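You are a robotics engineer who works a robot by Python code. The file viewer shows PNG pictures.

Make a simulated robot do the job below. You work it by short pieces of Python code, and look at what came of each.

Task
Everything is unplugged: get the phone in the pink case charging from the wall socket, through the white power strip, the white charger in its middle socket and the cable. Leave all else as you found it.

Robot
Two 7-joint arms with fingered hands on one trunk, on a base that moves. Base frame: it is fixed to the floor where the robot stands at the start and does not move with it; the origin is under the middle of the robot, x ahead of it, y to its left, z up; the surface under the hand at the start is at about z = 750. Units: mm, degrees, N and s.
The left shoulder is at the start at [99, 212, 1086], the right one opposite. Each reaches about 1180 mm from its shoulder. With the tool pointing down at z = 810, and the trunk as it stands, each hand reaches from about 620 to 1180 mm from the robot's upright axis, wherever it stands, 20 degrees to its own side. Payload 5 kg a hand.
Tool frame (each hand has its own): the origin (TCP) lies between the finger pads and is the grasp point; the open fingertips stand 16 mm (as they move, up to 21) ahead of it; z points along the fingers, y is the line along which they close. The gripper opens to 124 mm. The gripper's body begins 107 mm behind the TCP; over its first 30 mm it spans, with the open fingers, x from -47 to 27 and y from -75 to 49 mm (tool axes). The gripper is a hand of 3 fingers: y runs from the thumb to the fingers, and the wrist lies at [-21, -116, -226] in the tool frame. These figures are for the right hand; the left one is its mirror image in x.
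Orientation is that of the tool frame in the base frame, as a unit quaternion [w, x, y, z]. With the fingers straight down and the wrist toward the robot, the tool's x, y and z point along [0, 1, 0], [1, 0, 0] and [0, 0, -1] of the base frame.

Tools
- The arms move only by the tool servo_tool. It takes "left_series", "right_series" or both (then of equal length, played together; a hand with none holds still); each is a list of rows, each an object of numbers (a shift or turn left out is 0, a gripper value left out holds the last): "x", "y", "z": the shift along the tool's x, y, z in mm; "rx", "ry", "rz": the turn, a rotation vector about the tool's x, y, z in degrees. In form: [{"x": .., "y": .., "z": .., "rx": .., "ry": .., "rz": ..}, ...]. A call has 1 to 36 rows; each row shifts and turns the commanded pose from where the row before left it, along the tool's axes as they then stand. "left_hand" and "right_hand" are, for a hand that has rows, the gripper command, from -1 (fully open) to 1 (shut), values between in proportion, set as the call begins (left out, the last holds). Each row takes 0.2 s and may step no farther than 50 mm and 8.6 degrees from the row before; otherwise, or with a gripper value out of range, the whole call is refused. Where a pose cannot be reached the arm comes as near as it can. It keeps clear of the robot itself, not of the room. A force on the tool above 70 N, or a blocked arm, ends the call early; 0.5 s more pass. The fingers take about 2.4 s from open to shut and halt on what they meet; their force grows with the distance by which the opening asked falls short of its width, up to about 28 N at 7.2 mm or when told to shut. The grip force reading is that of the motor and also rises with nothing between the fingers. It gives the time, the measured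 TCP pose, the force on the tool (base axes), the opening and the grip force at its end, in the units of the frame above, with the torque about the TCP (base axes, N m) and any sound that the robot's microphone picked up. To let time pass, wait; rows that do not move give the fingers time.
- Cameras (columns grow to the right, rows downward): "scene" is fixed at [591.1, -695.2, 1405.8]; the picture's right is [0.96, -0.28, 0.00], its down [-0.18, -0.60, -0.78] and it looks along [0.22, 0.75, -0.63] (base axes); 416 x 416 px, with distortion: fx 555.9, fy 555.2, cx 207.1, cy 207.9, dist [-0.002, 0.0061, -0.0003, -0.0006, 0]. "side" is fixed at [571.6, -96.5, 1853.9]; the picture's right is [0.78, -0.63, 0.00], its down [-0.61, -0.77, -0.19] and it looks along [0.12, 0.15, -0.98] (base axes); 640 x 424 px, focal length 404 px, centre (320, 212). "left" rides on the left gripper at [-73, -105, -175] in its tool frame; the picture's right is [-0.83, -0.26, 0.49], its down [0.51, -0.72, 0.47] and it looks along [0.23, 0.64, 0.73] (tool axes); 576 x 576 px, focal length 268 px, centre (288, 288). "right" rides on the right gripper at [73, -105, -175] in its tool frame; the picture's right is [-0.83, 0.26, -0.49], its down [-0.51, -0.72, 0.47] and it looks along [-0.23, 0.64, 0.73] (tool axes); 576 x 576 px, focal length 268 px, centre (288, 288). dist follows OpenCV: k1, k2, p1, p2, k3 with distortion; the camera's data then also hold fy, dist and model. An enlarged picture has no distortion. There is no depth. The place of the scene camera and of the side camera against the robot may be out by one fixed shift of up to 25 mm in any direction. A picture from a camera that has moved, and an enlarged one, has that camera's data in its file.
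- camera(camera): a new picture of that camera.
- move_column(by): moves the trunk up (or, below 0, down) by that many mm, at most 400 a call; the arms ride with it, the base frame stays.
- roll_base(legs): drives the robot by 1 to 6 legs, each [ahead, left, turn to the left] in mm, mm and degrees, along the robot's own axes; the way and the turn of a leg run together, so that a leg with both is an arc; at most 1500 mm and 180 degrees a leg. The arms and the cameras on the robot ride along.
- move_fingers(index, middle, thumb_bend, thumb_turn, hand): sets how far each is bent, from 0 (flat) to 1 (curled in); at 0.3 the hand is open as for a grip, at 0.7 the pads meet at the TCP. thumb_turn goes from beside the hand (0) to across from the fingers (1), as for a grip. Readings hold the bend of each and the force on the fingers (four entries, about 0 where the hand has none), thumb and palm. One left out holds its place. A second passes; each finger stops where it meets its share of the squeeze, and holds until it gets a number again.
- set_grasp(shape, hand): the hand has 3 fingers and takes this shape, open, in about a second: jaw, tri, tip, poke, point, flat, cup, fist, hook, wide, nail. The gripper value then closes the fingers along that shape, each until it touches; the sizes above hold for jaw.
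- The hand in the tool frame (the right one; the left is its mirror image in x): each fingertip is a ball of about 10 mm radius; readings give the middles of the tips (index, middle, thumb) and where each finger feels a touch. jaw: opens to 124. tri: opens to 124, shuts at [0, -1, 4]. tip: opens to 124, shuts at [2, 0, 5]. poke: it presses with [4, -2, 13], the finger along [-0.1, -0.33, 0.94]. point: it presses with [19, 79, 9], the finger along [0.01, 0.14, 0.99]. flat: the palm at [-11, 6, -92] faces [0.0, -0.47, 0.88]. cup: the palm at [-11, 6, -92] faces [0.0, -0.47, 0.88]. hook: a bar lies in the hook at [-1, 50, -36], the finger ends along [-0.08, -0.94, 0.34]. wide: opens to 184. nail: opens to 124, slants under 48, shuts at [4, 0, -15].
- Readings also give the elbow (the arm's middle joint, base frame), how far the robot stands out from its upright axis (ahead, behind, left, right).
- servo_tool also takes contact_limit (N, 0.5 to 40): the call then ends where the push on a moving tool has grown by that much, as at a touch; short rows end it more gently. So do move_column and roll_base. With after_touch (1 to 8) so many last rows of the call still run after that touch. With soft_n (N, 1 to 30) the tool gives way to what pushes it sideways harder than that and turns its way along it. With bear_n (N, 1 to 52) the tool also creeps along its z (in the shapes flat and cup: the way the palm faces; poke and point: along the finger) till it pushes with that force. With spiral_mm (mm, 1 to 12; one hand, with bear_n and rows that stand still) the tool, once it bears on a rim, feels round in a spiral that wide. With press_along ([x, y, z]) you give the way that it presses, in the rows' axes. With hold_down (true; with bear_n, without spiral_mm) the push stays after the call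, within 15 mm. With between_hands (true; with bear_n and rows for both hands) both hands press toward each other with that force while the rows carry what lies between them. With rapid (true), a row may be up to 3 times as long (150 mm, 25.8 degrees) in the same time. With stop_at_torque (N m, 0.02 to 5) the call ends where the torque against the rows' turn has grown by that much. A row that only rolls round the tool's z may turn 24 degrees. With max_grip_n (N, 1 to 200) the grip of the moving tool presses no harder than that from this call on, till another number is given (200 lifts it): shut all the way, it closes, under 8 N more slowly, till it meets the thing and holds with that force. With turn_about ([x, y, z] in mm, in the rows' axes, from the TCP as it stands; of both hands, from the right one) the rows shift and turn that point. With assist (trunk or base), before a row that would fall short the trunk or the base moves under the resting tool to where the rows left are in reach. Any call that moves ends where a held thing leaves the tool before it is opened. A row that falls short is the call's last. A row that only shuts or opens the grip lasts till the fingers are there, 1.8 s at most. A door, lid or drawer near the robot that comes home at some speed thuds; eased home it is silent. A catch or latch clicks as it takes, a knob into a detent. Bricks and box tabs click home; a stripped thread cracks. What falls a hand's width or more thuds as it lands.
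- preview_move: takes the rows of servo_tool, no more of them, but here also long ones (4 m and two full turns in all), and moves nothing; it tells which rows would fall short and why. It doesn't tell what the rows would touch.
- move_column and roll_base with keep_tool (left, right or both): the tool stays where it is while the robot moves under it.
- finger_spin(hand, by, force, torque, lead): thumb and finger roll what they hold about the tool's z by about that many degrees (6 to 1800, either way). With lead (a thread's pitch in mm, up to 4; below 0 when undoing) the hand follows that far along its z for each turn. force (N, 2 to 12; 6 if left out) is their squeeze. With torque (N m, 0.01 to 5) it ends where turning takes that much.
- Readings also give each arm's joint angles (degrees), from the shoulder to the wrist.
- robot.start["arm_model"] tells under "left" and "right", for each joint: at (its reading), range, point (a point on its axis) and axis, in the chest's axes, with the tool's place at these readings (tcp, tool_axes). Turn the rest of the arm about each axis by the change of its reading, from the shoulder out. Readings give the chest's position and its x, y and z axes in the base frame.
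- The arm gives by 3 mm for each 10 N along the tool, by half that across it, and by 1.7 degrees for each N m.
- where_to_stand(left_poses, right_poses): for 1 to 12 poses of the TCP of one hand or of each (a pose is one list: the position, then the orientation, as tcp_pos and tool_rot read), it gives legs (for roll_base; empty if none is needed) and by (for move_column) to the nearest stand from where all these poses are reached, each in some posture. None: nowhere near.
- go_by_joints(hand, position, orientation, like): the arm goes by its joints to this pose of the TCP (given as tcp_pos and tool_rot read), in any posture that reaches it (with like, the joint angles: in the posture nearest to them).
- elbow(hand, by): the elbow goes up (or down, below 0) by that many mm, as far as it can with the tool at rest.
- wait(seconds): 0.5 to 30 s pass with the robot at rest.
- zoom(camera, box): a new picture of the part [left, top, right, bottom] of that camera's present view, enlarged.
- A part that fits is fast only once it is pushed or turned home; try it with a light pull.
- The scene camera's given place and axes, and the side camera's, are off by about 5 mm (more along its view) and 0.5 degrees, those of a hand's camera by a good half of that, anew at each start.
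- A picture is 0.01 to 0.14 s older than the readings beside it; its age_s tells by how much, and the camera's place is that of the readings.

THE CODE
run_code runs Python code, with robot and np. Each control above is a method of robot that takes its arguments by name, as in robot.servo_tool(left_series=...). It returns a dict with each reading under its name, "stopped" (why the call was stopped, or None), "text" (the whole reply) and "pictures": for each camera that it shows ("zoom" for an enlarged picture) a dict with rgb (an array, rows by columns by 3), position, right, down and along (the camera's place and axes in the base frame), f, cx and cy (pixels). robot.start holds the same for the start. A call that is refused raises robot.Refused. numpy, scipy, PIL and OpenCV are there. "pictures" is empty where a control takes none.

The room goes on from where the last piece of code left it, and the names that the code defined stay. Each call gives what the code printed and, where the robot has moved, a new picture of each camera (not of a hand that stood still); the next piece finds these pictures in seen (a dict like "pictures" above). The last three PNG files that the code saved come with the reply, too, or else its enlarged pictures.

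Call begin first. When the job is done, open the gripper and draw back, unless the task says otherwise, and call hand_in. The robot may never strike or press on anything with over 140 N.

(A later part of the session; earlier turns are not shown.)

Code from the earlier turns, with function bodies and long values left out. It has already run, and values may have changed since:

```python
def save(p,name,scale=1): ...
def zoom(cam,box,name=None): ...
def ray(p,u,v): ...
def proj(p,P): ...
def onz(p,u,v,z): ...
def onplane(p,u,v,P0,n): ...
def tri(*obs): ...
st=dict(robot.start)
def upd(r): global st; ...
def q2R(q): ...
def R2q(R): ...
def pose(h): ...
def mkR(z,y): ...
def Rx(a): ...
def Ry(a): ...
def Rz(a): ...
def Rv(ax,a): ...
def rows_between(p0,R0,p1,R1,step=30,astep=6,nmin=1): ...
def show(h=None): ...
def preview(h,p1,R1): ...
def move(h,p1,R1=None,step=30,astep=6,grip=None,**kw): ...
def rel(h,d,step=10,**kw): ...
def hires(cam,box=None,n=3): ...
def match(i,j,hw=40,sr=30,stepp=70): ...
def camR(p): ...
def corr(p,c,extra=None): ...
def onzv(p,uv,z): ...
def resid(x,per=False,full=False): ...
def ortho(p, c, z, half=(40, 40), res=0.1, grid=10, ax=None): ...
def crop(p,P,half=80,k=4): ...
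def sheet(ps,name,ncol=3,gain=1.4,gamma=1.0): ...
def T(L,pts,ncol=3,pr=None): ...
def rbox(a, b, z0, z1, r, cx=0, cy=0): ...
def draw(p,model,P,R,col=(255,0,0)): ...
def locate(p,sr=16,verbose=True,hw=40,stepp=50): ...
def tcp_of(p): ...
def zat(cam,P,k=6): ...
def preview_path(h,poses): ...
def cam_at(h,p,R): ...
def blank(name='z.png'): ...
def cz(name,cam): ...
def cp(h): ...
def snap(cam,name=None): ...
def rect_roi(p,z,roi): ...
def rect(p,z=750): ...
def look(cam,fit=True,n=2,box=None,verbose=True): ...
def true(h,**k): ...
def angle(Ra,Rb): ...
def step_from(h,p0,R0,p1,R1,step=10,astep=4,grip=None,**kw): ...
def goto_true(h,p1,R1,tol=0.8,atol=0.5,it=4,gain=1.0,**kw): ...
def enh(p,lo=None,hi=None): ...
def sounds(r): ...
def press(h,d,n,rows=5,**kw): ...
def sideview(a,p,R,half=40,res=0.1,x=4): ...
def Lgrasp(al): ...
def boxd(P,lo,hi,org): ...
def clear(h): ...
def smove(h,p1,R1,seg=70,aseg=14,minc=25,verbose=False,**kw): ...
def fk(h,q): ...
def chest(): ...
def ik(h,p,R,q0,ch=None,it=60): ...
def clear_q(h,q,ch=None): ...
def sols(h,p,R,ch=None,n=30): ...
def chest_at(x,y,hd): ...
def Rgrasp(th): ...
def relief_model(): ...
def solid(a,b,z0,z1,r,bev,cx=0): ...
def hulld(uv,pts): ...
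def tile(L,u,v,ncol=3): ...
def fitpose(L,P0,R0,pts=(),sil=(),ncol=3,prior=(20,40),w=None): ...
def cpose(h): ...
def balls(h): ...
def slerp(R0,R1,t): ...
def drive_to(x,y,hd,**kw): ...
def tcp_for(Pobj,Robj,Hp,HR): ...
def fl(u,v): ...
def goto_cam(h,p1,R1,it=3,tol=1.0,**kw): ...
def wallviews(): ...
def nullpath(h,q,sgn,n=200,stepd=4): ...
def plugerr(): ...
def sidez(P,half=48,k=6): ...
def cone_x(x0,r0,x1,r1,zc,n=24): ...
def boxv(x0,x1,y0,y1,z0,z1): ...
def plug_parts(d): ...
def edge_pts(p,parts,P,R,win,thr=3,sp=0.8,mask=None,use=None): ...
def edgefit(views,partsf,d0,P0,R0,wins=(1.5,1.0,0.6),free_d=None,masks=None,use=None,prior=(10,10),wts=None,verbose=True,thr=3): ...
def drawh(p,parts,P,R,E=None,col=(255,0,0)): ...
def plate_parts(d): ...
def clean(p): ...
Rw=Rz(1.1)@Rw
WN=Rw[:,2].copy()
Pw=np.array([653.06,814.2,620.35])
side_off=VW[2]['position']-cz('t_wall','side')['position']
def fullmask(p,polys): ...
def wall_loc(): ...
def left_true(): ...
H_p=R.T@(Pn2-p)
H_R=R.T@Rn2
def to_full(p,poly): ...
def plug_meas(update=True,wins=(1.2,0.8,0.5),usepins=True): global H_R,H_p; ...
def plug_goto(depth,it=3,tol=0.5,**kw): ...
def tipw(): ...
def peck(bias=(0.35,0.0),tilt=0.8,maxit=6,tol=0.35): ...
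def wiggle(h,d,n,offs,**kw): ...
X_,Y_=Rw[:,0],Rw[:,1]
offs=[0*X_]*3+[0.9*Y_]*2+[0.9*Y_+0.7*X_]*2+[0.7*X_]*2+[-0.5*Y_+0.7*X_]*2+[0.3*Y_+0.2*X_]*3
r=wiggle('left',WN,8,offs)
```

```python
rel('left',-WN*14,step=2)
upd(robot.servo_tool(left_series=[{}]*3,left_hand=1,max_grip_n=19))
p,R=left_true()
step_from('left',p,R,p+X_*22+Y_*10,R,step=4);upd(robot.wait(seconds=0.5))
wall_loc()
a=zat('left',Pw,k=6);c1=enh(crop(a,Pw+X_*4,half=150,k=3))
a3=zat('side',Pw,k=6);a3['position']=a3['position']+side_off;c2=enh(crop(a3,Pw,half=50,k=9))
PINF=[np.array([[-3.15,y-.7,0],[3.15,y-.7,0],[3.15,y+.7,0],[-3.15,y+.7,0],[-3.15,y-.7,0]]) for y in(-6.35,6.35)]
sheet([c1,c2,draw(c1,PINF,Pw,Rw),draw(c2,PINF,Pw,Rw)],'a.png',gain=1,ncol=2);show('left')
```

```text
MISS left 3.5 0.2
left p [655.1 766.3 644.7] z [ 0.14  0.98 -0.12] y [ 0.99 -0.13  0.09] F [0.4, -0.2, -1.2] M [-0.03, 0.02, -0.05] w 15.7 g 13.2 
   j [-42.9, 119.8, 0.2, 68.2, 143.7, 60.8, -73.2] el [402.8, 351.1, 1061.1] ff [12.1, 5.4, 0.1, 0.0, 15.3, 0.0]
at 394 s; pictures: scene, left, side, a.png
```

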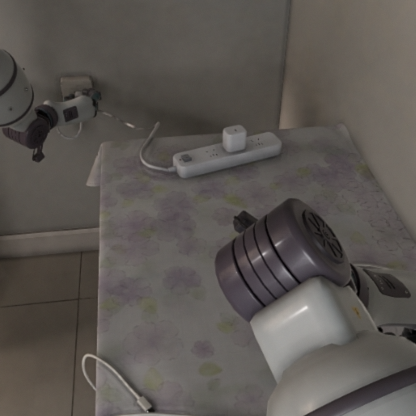

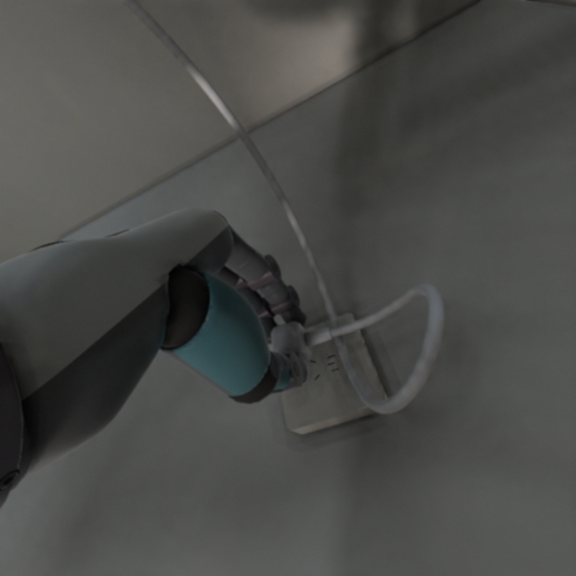

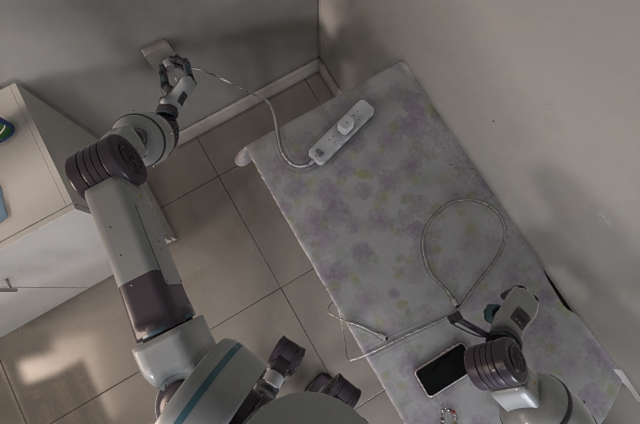

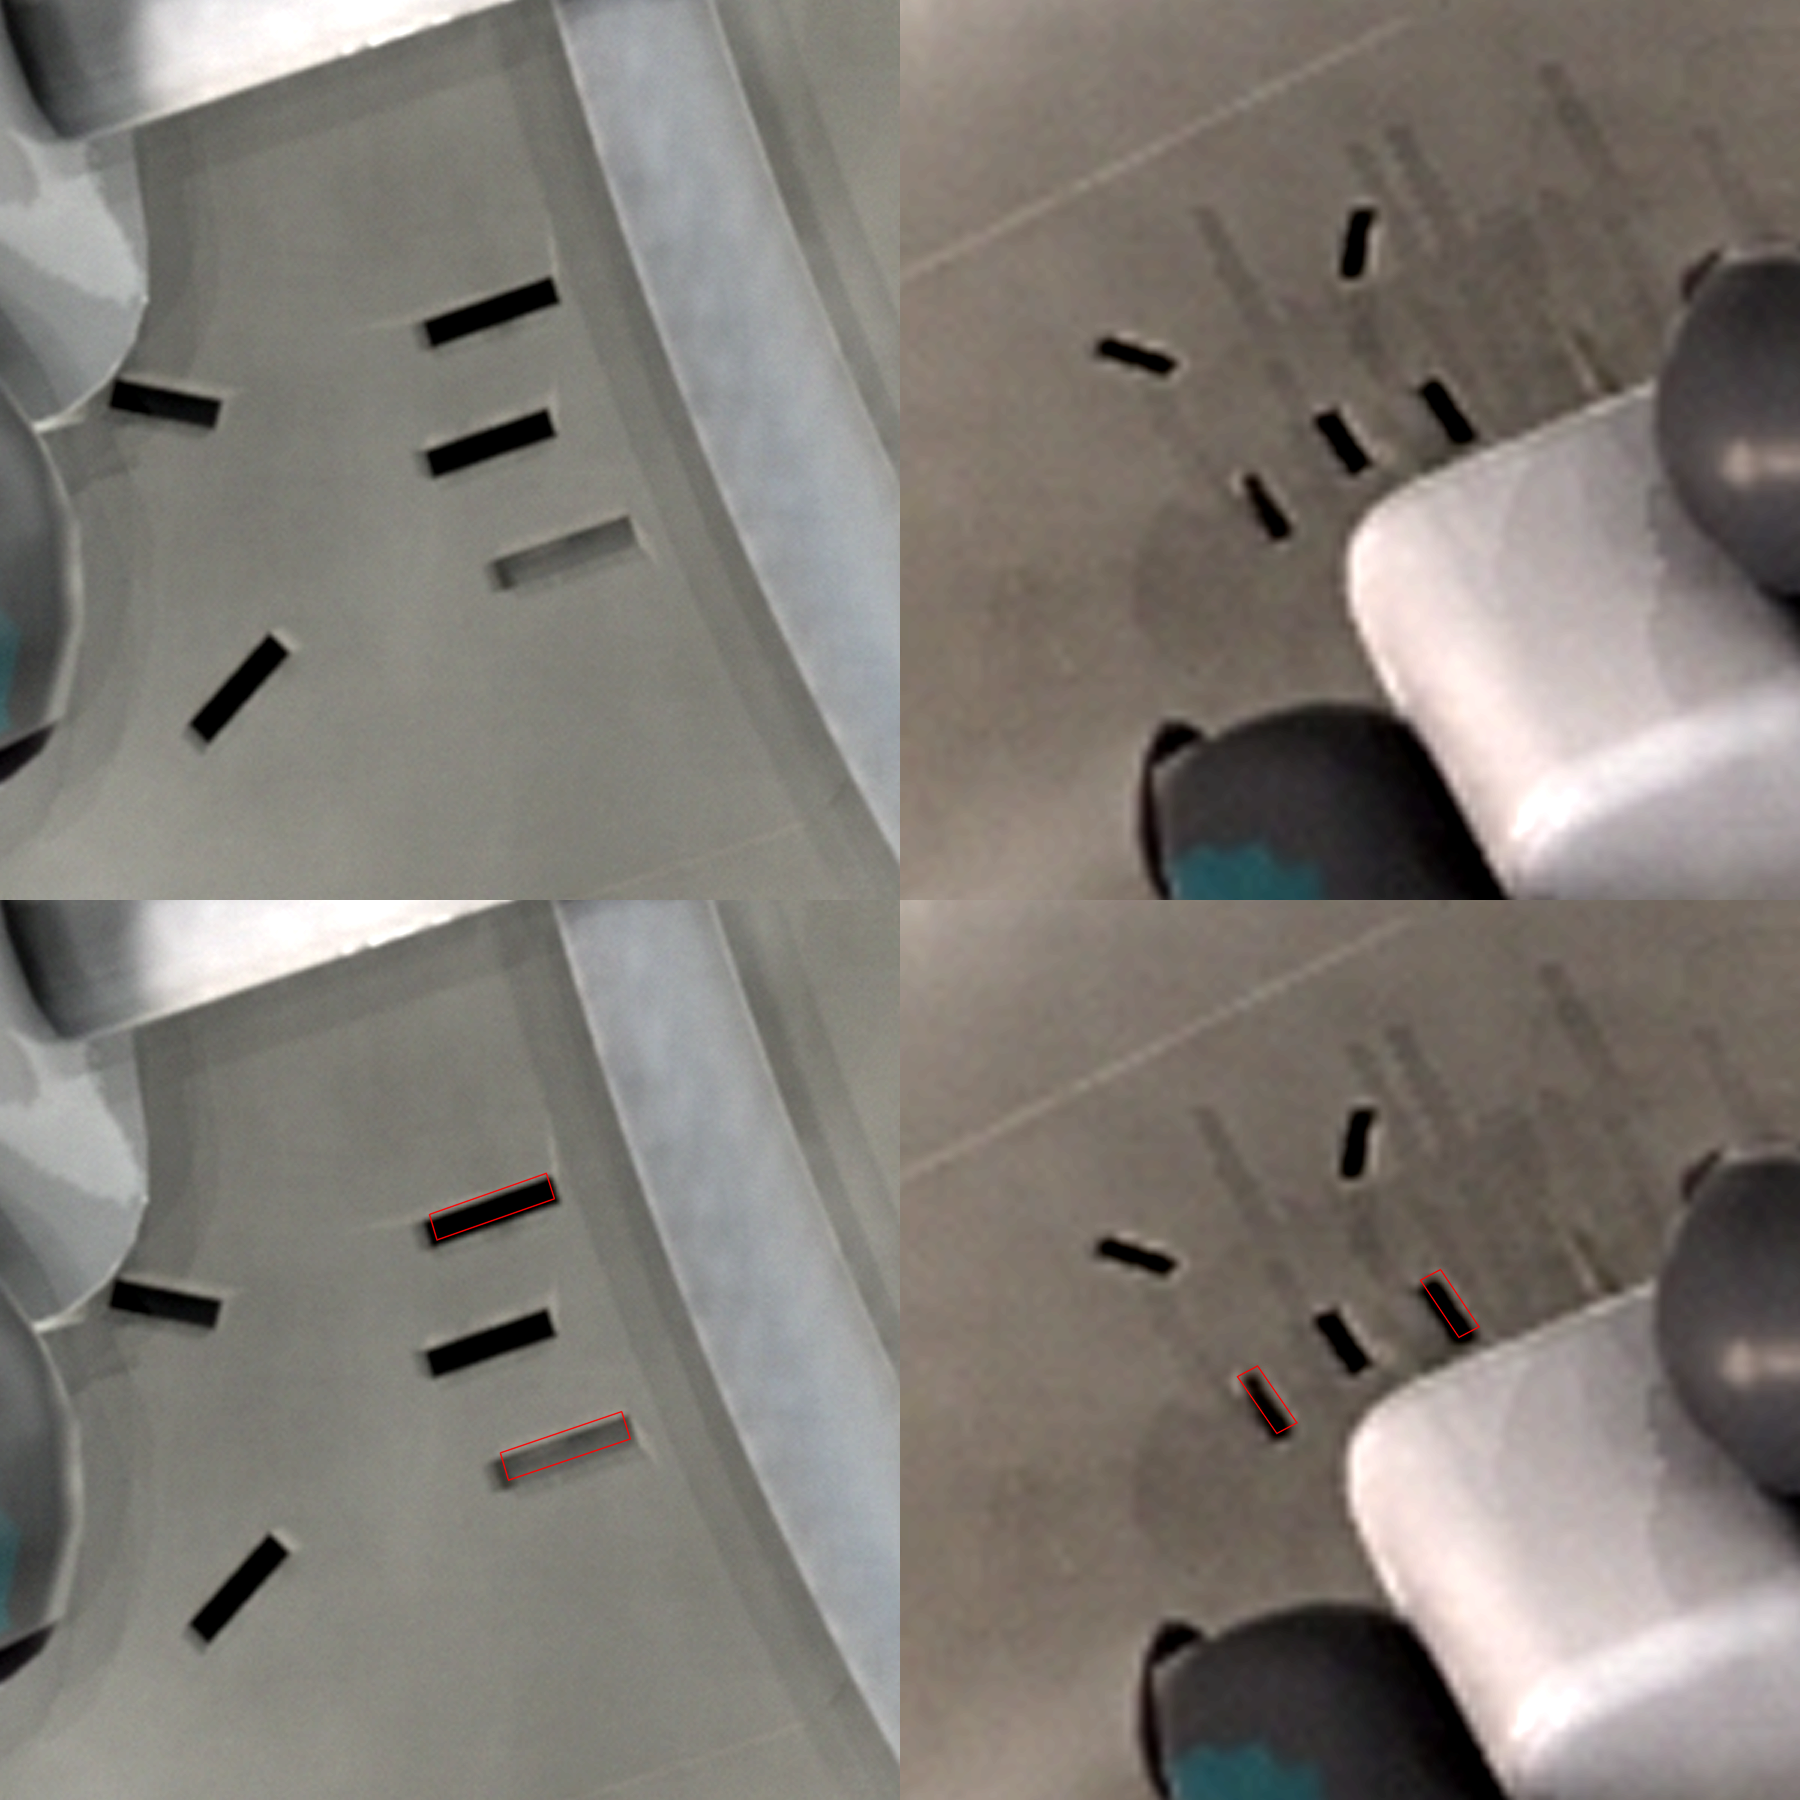

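```python
sa=T([c1,c2],[(490,312),(1447,411)],ncol=2,pr='far');sb=T([c1,c2],[(568,554),(1267,507)],ncol=2,pr='near')
print(Rw.T@((sa+sb)/2-Pw),Rw.T@(sa-sb))
BIAS=Rw.T@((sa+sb)/2-Pw)
upd(robot.servo_tool(left_series=[{}]*3,left_hand=1,max_grip_n=200))
p,R=left_true();step_from('left',p,R,p-X_*22-Y_*10,R,step=4);upd(robot.wait(seconds=0.5))
plug_meas(wins=(2,1.2,0.8,0.5))
def align(bias,roll=-1.0,tilt=0.8,maxit=6,tol=0.35,gap=-1.8):
    Rt=Rv(WN,roll)@Rv(Rw[:,1],tilt)@Rw
    for i in range(maxit):
        p,R,P2,R2=plug_meas(update=True,usepins=False,wins=(1.0,0.5))
        tip=P2+16*R2[:,2];e=Rw.T@(tip-Pw)-[bias[0],bias[1],0]
        if abs(e[0])<tol*1.3 and abs(e[1])<tol and gap-0.8<e[2] and angle(R2,Rt)<1.8: break
        Q=slerp(R2,Rt,0.8 if angle(R2,Rt)>1.5 else 0)@R2.T
        d=Rw@np.array([-e[0],-e[1],gap-e[2]]);d*=1 if np.linalg.norm(d)>2 else 0.7
        step_from('left',p,R,tip+d+Q@(p-tip),Q@R,step=2,astep=1);upd(robot.wait(seconds=0.5))
align([BIAS[0]+0.3,BIAS[1]],tol=0.5)
def dither(a,b,n=30): return [a*np.sin(2*np.pi*t/15)*X_*min(1,t/5)+b*np.sin(2*np.pi*t/6)*Y_*min(1,t/5) for t in range(n+1)]
r=wiggle('left',WN,2.2,dither(0.9,0.9));print(r['stopped'],st['left_ft_force'],sounds(r))
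p,R,P2,R2=plug_meas(update=True,usepins=False,wins=(1.5,1.0,0.5))
sheet([sidez(Pw-WN*4)],'a.png',gain=1);show('left')
```

```text
far [658.91 813.01 620.44] [0.02 0.02]
near [646.35 814.8  620.25] [0.15 0.15]
[-0.01 -0.39 -0.35] [ 0.19 12.68 -0.14]
edgefit n [142, 150] med 0.075 dP [-0.01 -0.08 -1.38] dR [-1.74  0.66 -1.3 ]
rot [-0.71 -2.43  5.01] tip [ -2.27   0.96 -11.85]
edgefit n [140, 107] med 0.07 dP [ 0.16 -0.04 -0.05] dR [-0.16  0.09 -0.63]
rot [-1.35 -2.57  5.1 ] tip [ -2.38   1.29 -11.82]
edgefit n [141, 106] med 0.072 dP [ 0.14 -0.04 -0.39] dR [0.07 0.61 0.46]
rot [0.17 0.09 1.01] tip [-0.03 -1.09 -2.45]
edgefit n [141, 104] med 0.078 dP [-0.15 -0.18 -0.04] dR [ 0.19 -0.22  0.01]
rot [-0.05  0.92 -0.74] tip [ 0.14 -1.   -1.81]
edgefit n [140, 101] med 0.074 dP [-0.03 -0.04 -0.01] dR [ 0.06 -0.05  0.02]
rot [-0.04  0.99 -0.77] tip [ 0.21 -0.97 -1.76]
edgefit n [140, 102] med 0.081 dP [0.09 0.16 0.07] dR [-0.07  0.12  0.06]
rot [ 0.11  0.91 -0.75] tip [ 0.05  0.14 -2.22]
edgefit n [140, 99] med 0.073 dP [-0.04 -0.07 -0.02] dR [ 0.07 -0.1   0.02]
rot [ 0.03  1.   -0.81] tip [-0.04 -0.71 -1.15]
None [-0.7, -3.2, 0.7] []
edgefit n [142, 127] med 0.096 dP [ 0.88 -0.24 -0.64] dR [-1.14  2.22  1.1 ]
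rot [ 1.11 -0.33  1.19] tip [-0.31 -0.23  3.09]
left p [646.9 782.3 623.9] z [ 0.14  0.99 -0.07] y [ 0.97 -0.12  0.2 ] F [-0.7, -3.2, 0.7] M [0.0, -0.04, -0.08] w 14.7 g 28.3 
   j [-55.8, 121.2, 7.5, 59.5, 146.7, 67.1, -67.1] el [410.6, 348.3, 1004.3] ff [21.4, 13.8, 0.1, 0.0, 26.8, 0.0]
at 409 s; pictures: scene, left, side, b.png, a.png
```

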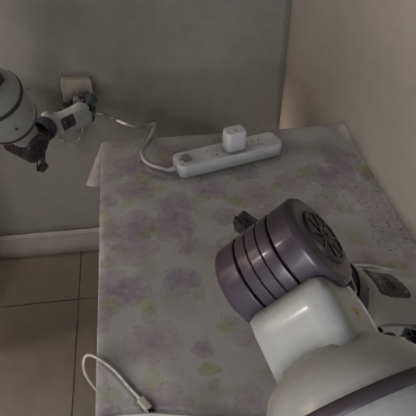

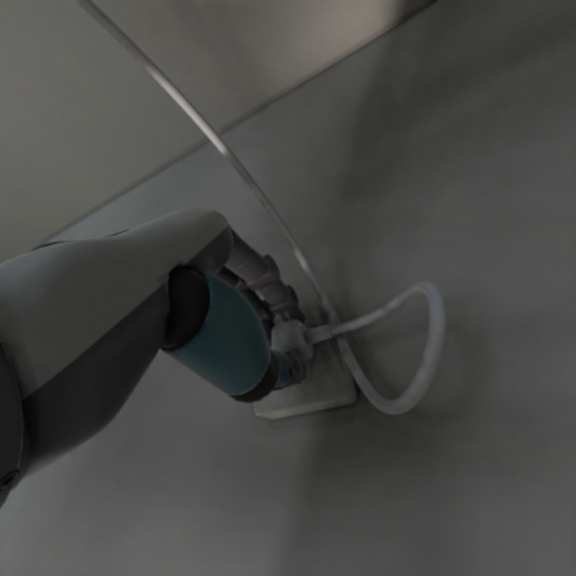

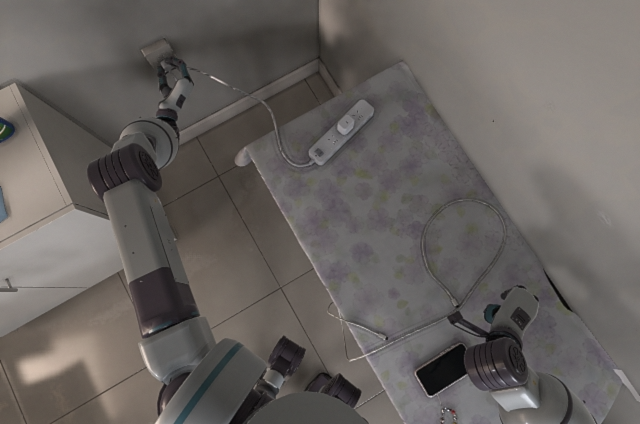

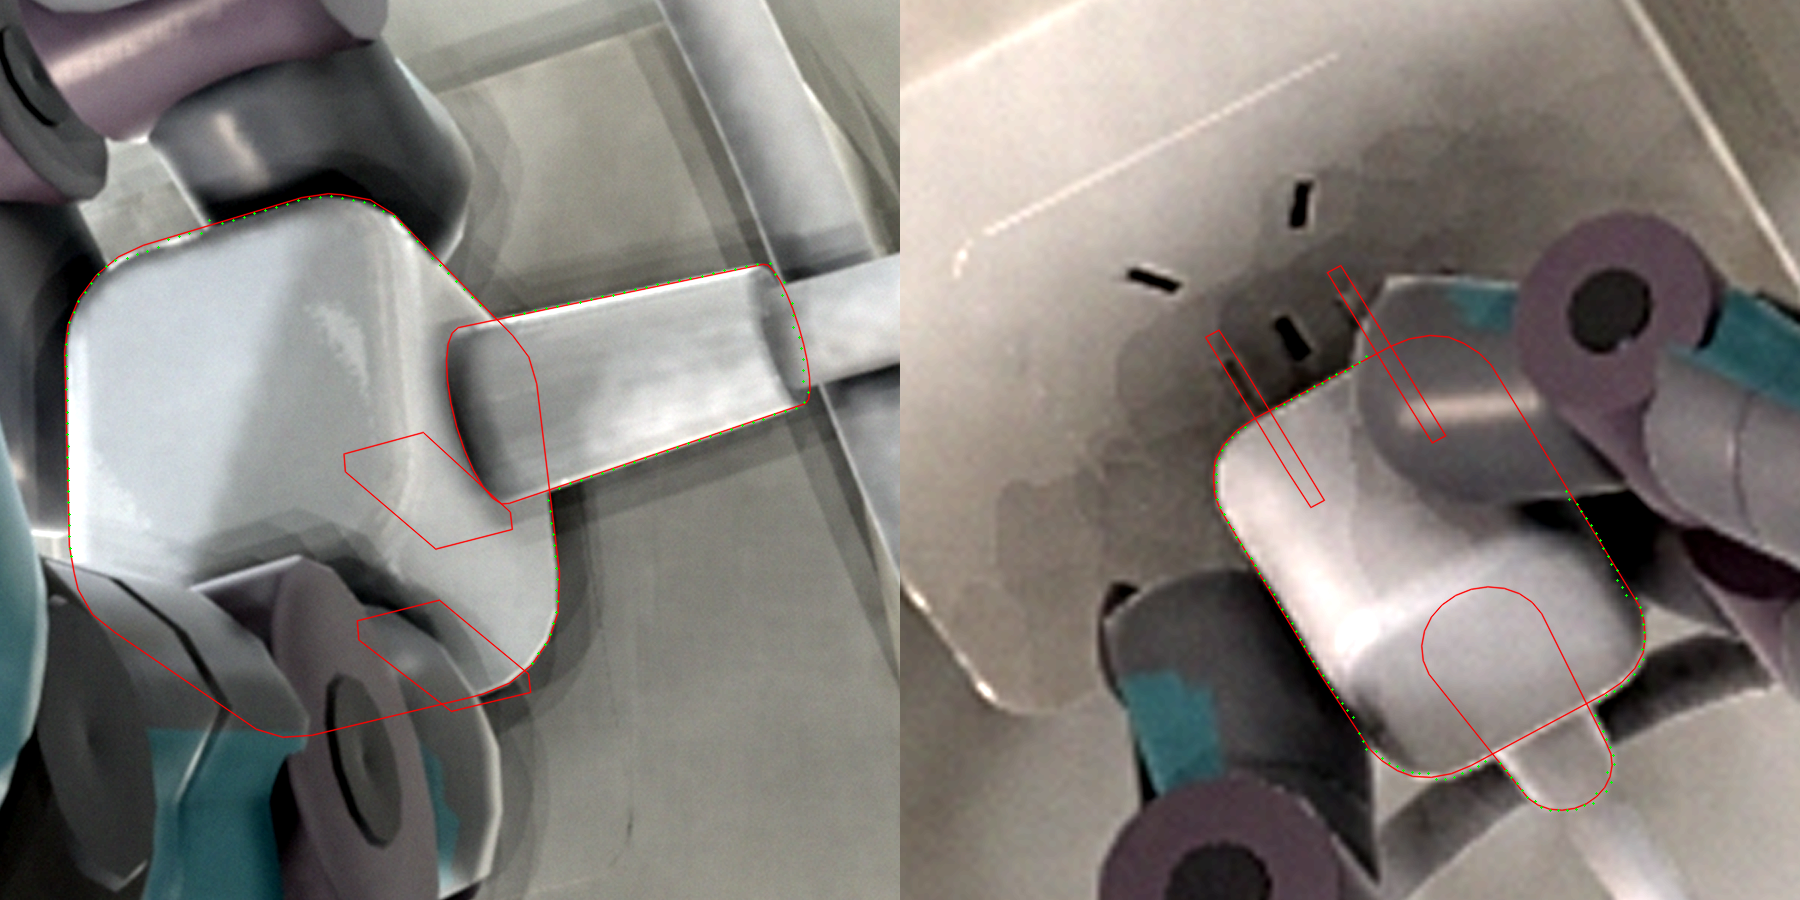

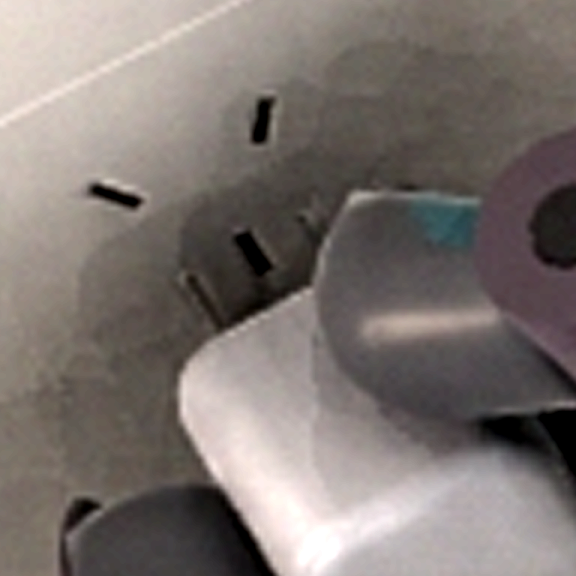

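```python
for n in (8,12,16):
    r=press('left',WN,n,rows=7);print(n,r['stopped'],st.get('left_mean force'),st['left_moment'],st['left_fingertips'],sounds(r))
    p,R,P2,R2=plug_meas(update=True,usepins=False,wins=(2.0,1.0,0.5))
    if r['stopped']: break
sheet([sidez(Pw-WN*4)],'a.png',gain=1);show('left')
```

```text
8 None [-1.75, -6.11, 1.6] [0.0, -0.06, -0.03] [[-12.8, 18.7, 5.3], [13.3, 16.0, 3.7], [0.8, -19.6, 4.2]] []
edgefit n [141, 104] med 0.096 dP [-0.34 -0.29 -0.05] dR [-0.   -0.41 -0.06]
rot [ 1.05 -0.33  0.82] tip [-0.32 -0.37  3.3 ]
12 None [-3.2, -10.24, 1.65] [-0.02, -0.09, -0.04] [[-12.8, 18.7, 5.3], [13.3, 16.0, 3.7], [0.8, -19.6, 4.2]] []
edgefit n [141, 107] med 0.075 dP [-0.02 -0.15 -0.01] dR [-0.19 -0.1  -0.32]
rot [ 0.84 -0.54  0.65] tip [-0.42 -0.2   4.33]
16 None [-3.94, -14.38, 1.72] [0.0, -0.09, -0.09] [[-13.4, 19.5, 6.0], [13.3, 16.0, 3.7], [1.0, -20.5, 2.5]] []
edgefit n [143, 115] med 0.075 dP [ 0.16 -0.35 -0.07] dR [0.08 0.34 0.07]
rot [ 0.95 -0.64  0.91] tip [-0.39 -0.17  4.51]
left p [647.7 786.7 624.8] z [ 0.14  0.99 -0.07] y [ 0.97 -0.12  0.2 ] F [-3.2, -15.1, 2.0] M [0.0, -0.09, -0.09] w 15.2 g 28.2 
   j [-56.3, 121.2, 7.8, 58.7, 146.5, 66.5, -66.4] el [412.8, 346.6, 1000.1] ff [20.2, 15.4, 0.0, 0.1, 30.5, 0.0]
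at 414 s; pictures: scene, side, b.png, a.png
```

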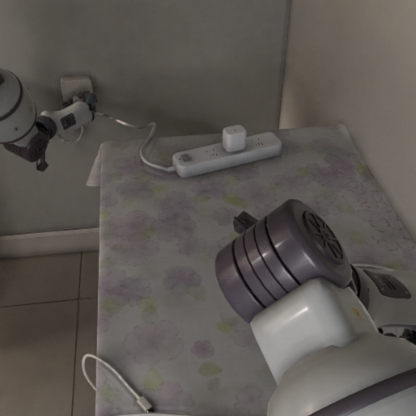

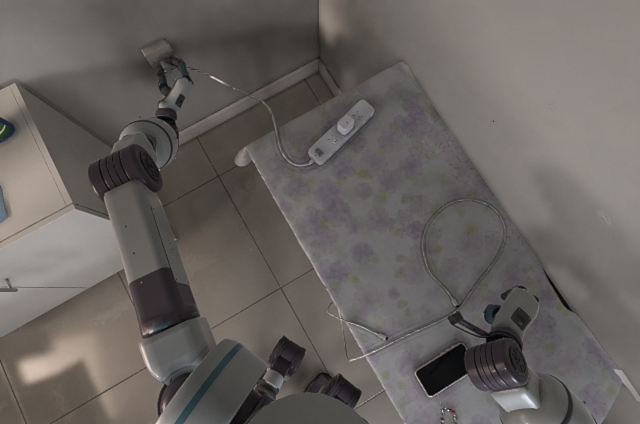

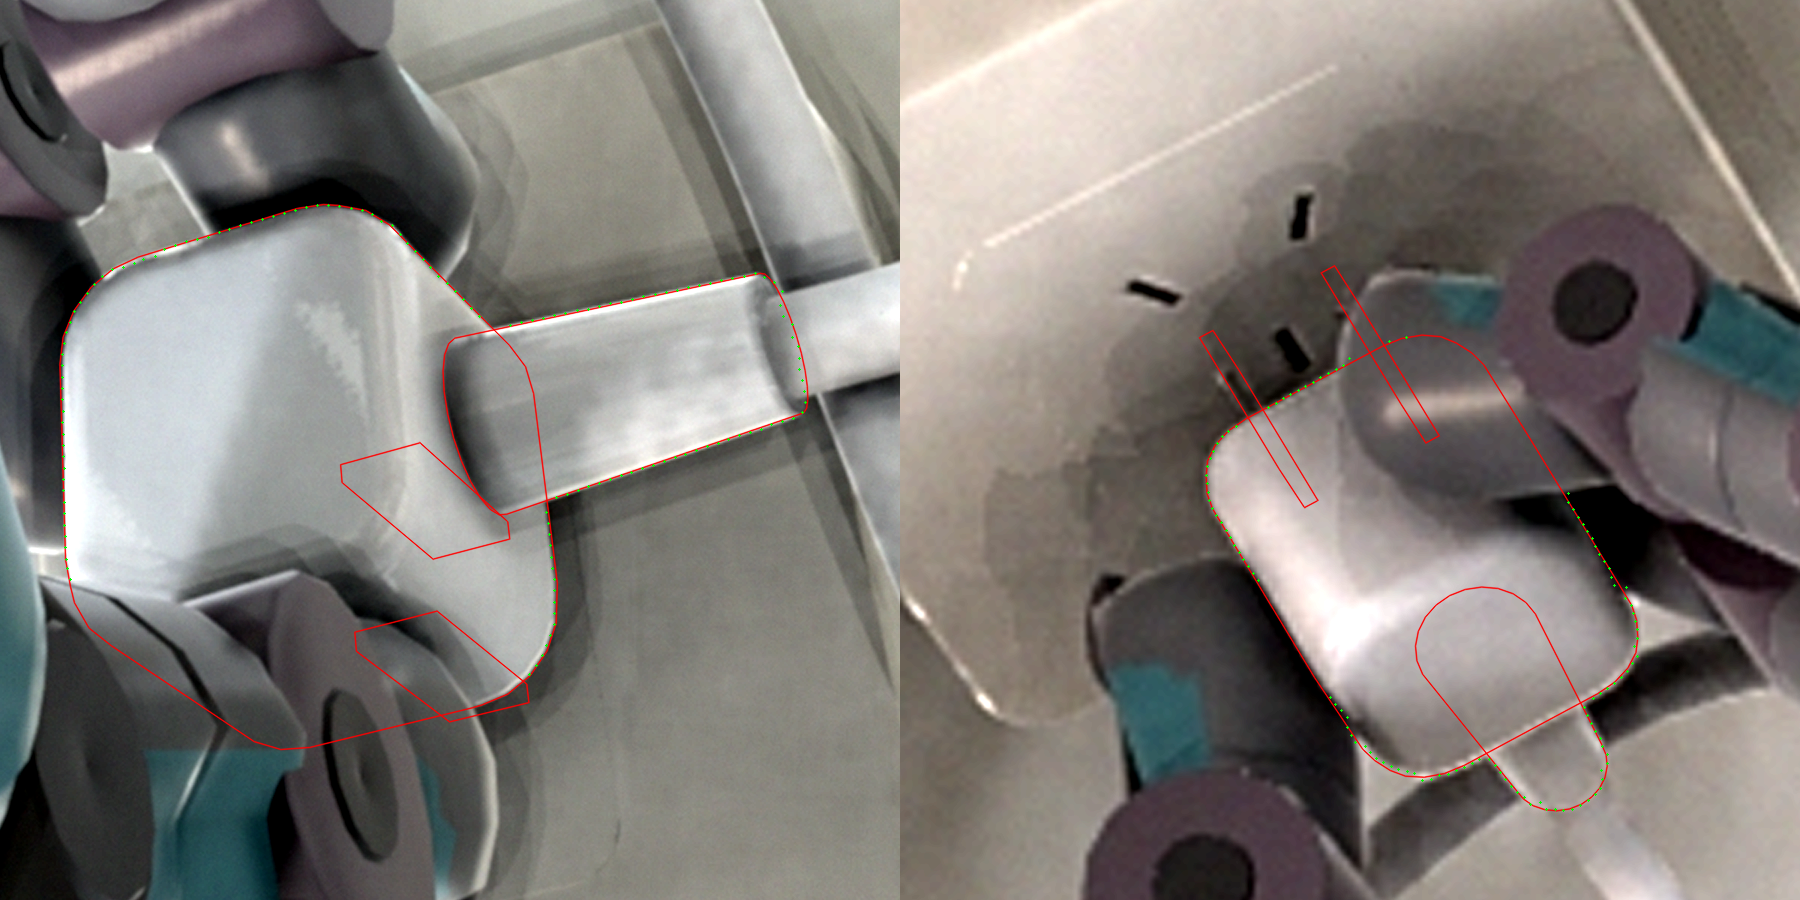

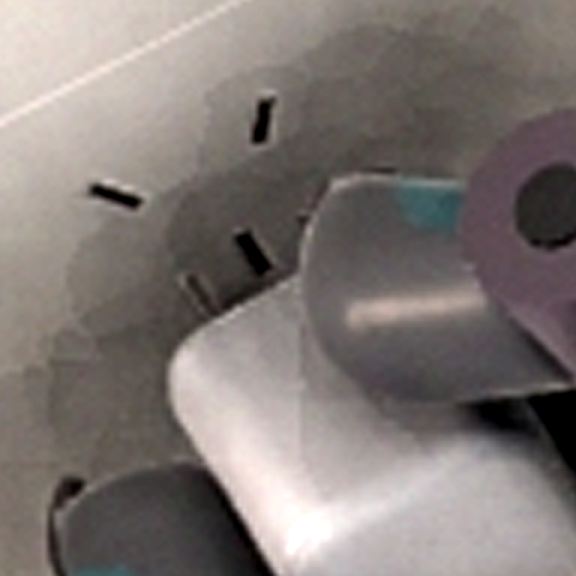

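```python
def rock(h,d,n,seq,about,**kw):
    """seq: list of (offset, rotvec deg) in base axes, absolute from the start; about: base point"""
    p,R=pose(h);d=np.array(d,float);d/=np.linalg.norm(d);rows=[];po=np.zeros(3);pr=np.zeros(3)
    for o,a in seq:
        o=np.array(o,float);a=np.array(a,float);t=R.T@(o-po);w=R.T@(a-pr);po,pr=o,a
        rows.append(dict(x=float(t[0]),y=float(t[1]),z=float(t[2]),rx=float(w[0]),ry=float(w[1]),rz=float(w[2])))
    return upd(robot.servo_tool(**{h+'_series':rows},bear_n=n,press_along=[float(x) for x in R.T@d],turn_about=[float(x) for x in R.T@(np.array(about)-p)],**kw))
o0=-0.4*Y_+0.3*X_;a0=-1.5*WN-0.8*X_
seq=[(o0*min(1,t/3),a0*min(1,t/3)+1.2*np.sin(2*np.pi*t/6)*X_+1.2*np.sin(2*np.pi*t/9)*Y_) for t in range(19)]
r=rock('left',WN,16,seq,Pw);print(r['stopped'],st['left_ft_force'],st['left_moment'],st['left_fingertips'],sounds(r))
p,R,P2,R2=plug_meas(update=True,usepins=False,wins=(2.5,1.5,1.0,0.5))
sheet([sidez(Pw-WN*4)],'a.png',gain=1);show('left')
```

```text
None [-7.3, -15.0, 2.3] [-0.03, -0.02, 0.05] [[-12.9, 19.8, 6.5], [13.3, 13.4, 2.9], [1.0, -20.5, 2.5]] []
edgefit n [143, 110] med 0.093 dP [ 0.38 -0.96 -0.44] dR [ 0.31  2.2  -0.46]
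rot [-0.47 -0.3   1.71] tip [-0.41 -0.27  9.72]
left p [645.1 792.4 624.7] z [ 0.16  0.99 -0.06] y [ 0.96 -0.14  0.23] F [-7.3, -15.0, 2.3] M [-0.03, -0.02, 0.05] w 15.2 g 28.1 
   j [-58.4, 121.1, 9.3, 56.3, 145.4, 66.9, -63.9] el [409.8, 347.2, 992.6] ff [19.0, 13.5, 0.0, 0.0, 29.5, 0.0]
at 418 s; pictures: scene, left, side, b.png, a.png
```

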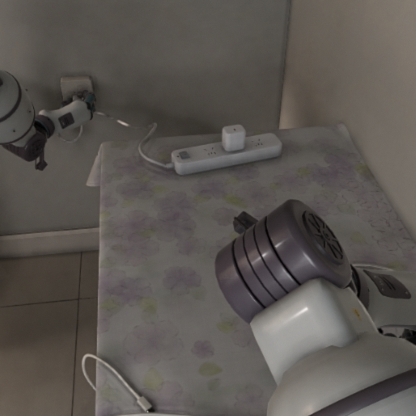

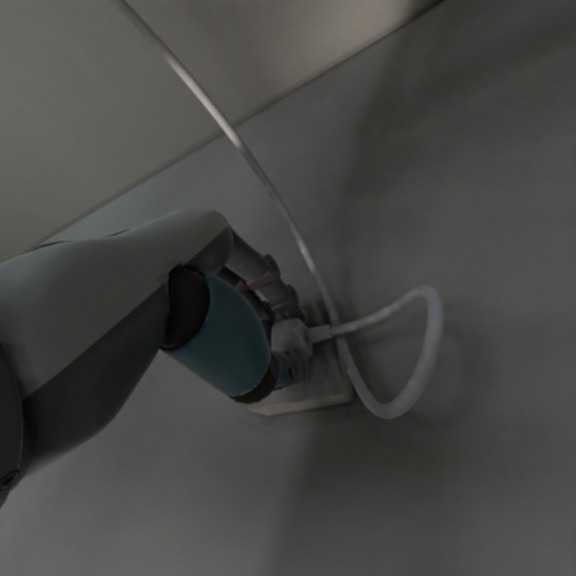

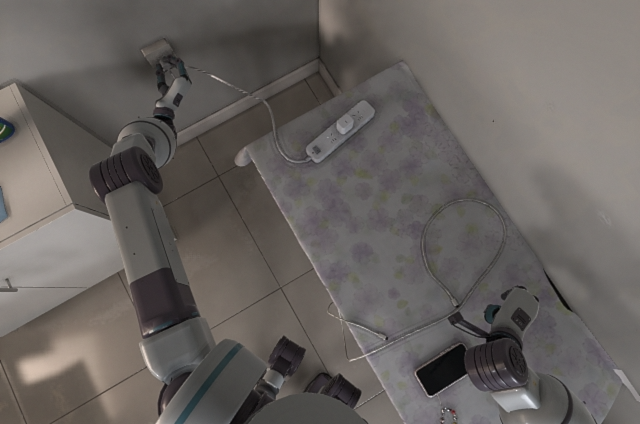

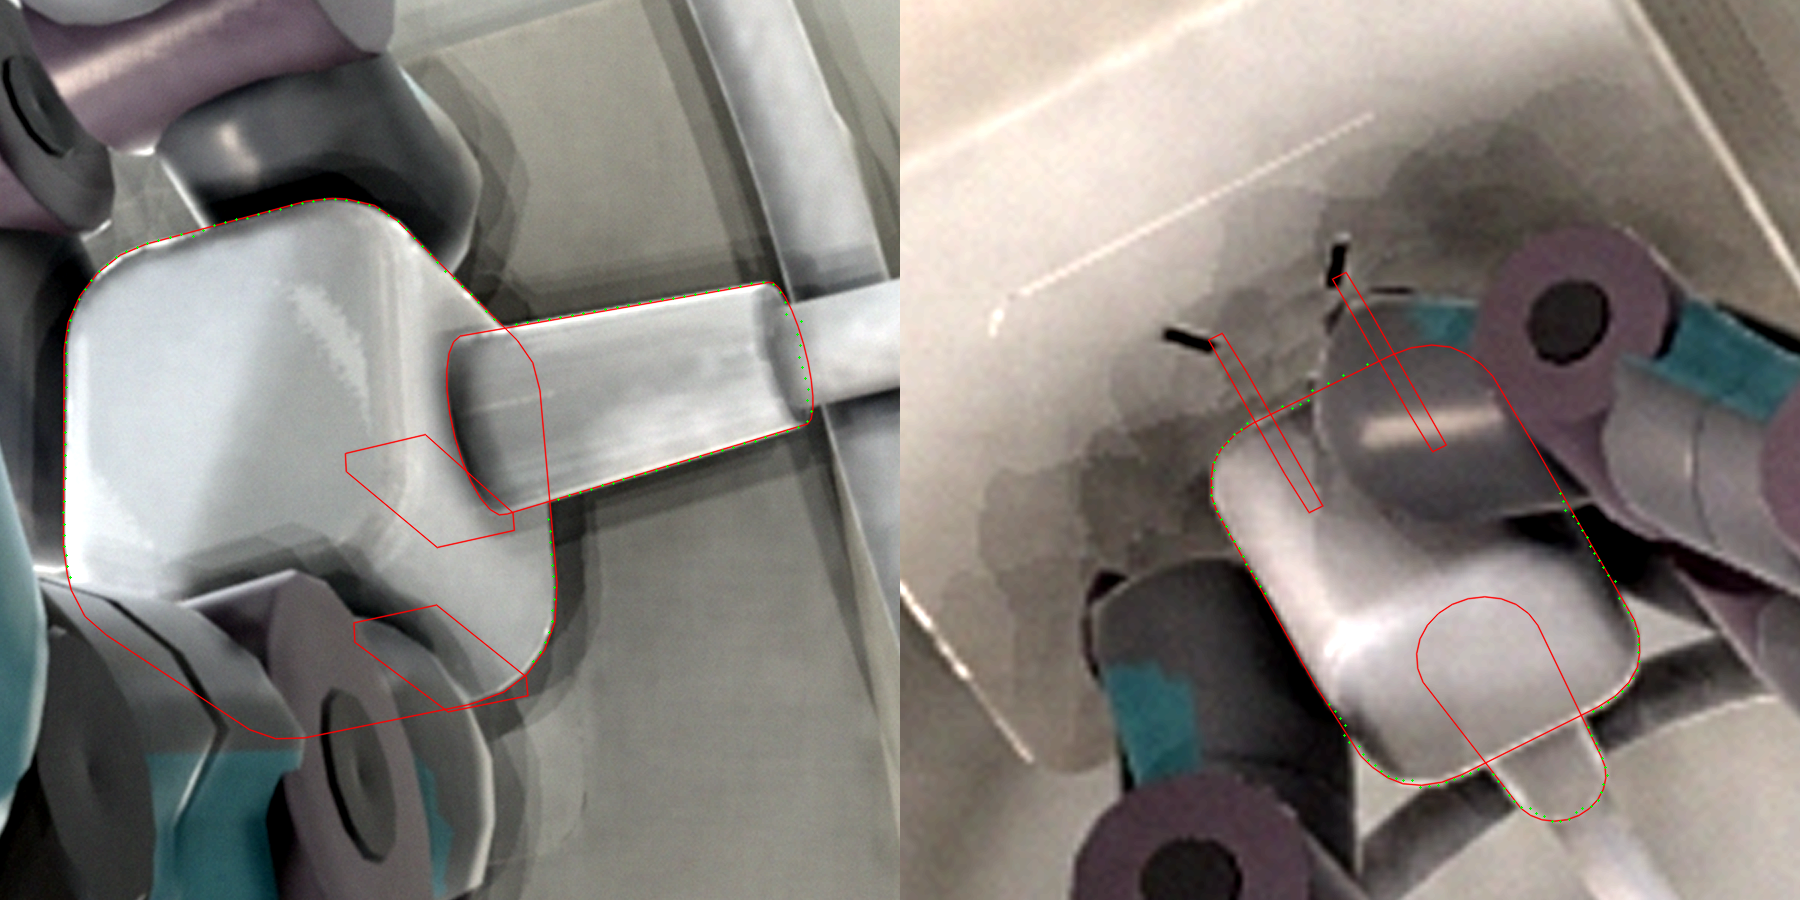

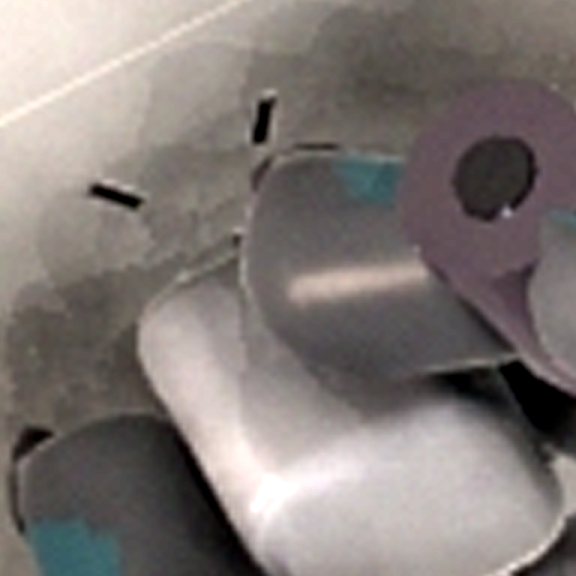

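```python
import inspect
show('left');show('right')
print(st.keys())
```

```text
left p [645.1 792.4 624.7] z [ 0.16  0.99 -0.06] y [ 0.96 -0.14  0.23] F [-7.3, -15.0, 2.3] M [-0.03, -0.02, 0.05] w 15.2 g 28.1 
   j [-58.4, 121.1, 9.3, 56.3, 145.4, 66.9, -63.9] el [409.8, 347.2, 992.6] ff [19.0, 13.5, 0.0, 0.0, 29.5, 0.0]
right p [ 900.1 -391.8  867.8] z [ 0.14 -0.03 -0.99] y [0.99 0.01 0.14] F [-0.2, -0.3, 0.1] M [0.02, -0.06, 0.0] w 23.6 g 0.0 
   j [96.3, 58.6, -51.8, 143.8, 41.1, -109.3, 79.3] el [767.4, -824.2, 930.8] ff [0.1, 0.0, 0.0, 0.0, 0.0, 0.0]
dict_keys(['stopped', 'text', 'clock', 'left_tcp_pos', 'left_tool_rot', 'left_ft_force', 'left_moment', 'left_width', 'left_gripper_force', 'left_shape', 'left_bend', 'left_finger forces', 'left_fingertips', 'left_joint angles', 'left_elbow', 'right_tcp_pos', 'right_tool_rot', 'right_ft_force', 'right_moment', 'right_width', 'right_gripper_force', 'right_shape', 'right_bend', 'right_finger forces', 'right_fingertips', 'right_joint angles', 'right_elbow', 'trunk travel left (down, up)', 'robot x, y, heading', 'stands out', 'chest position', 'chest axes', 'pictures', 'arm_model', "right joints allow a turn about the tool's z of", 'left_mean force', 'right_mean force', "left joints allow a turn about the tool's z of", 'right_touch', 'stopped in row 8 (right hand)', 'heard', 'left hand out of reach, approached as far as the arm can', 'left_touch', 'cut short', 'right hand out of reach, approached as far as the arm can', 'stopped in row 7 (left hand)', 'stopped in row 6 (left hand)', 'the left tool went since the first touch', 'stopped in row 5 (left hand)'])
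at 418 s; pictures: none, as the robot has not moved
```

```python
r=press('left',WN,3,rows=8);show('left');print(sounds(r))
a=zat('left',Pw,k=2.5);b=zat('side',Pw,k=5)
sheet([enh(a),enh(b)],'a.png',ncol=2,gain=1)
```

```text
left p [644.8 792.  624.5] z [ 0.15  0.99 -0.06] y [ 0.96 -0.13  0.23] F [-4.2, -2.1, 2.4] M [0.02, -0.04, -0.06] w 15.2 g 28.1 
   j [-58.3, 121.0, 9.4, 56.5, 145.5, 67.2, -64.2] el [412.6, 346.1, 993.2] ff [18.9, 13.4, 0.0, 0.0, 26.1, 0.0]
[]
at 420 s; pictures: scene, side, a.png
```

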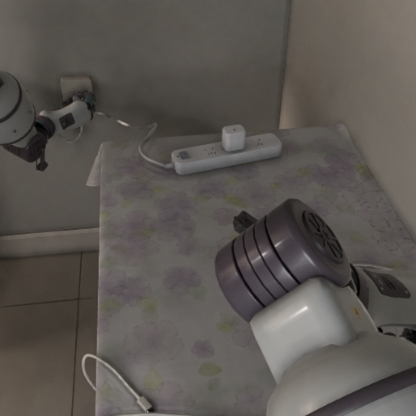

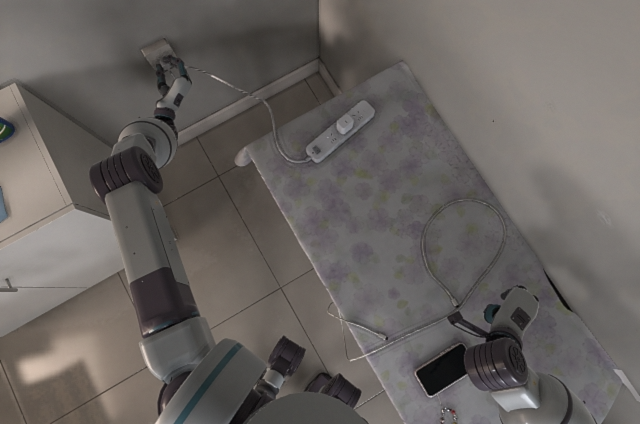

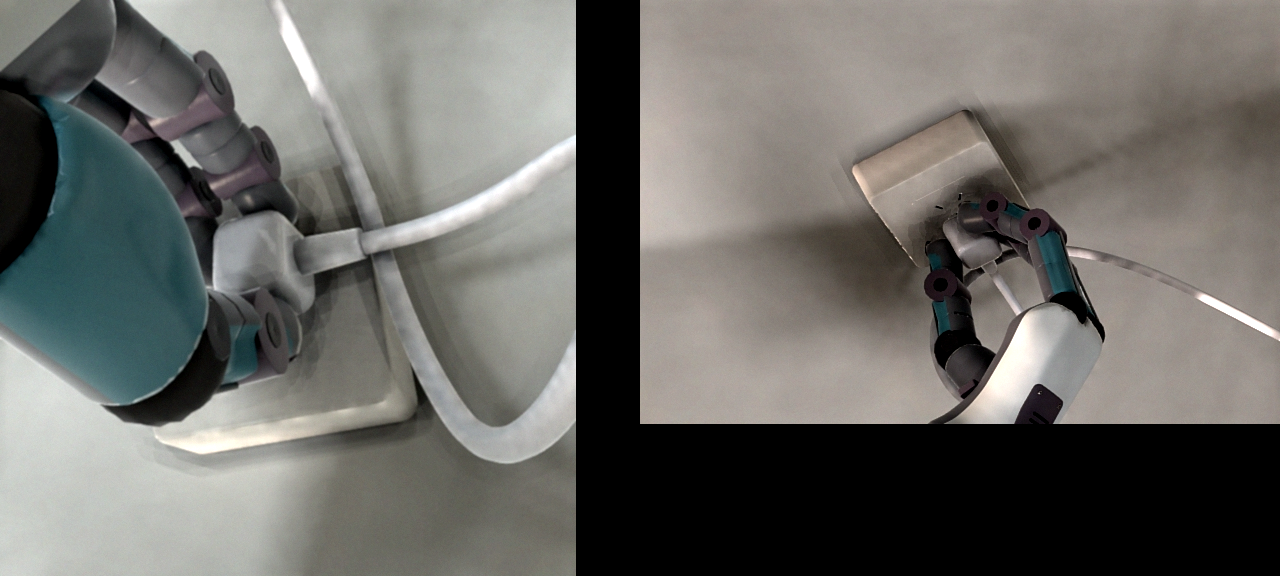

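```python
r=upd(robot.servo_tool(left_series=[{}]*6,left_hand=0.25));show('left');print(sounds(r),st['left_fingertips'])
a=zat('left',Pw,k=2.5);b=zat('side',Pw,k=5)
sheet([enh(a),enh(b)],'a.png',ncol=2,gain=1)
```

```text
left p [645.5 790.7 624.4] z [ 0.15  0.99 -0.06] y [ 0.96 -0.13  0.23] F [0.0, -0.7, -0.8] M [0.0, -0.03, 0.0] w 45.7 g 0.0 
   j [-58.1, 120.9, 9.3, 56.8, 145.4, 67.2, -64.4] el [410.0, 344.9, 996.1] ff [0.0, 0.1, 0.0, 0.0, 0.0, 0.0]
[] [[-11.3, 33.2, 5.4], [12.6, 32.8, 4.7], [0.1, -35.2, 3.3]]
at 423 s; pictures: scene, left, side, a.png
```

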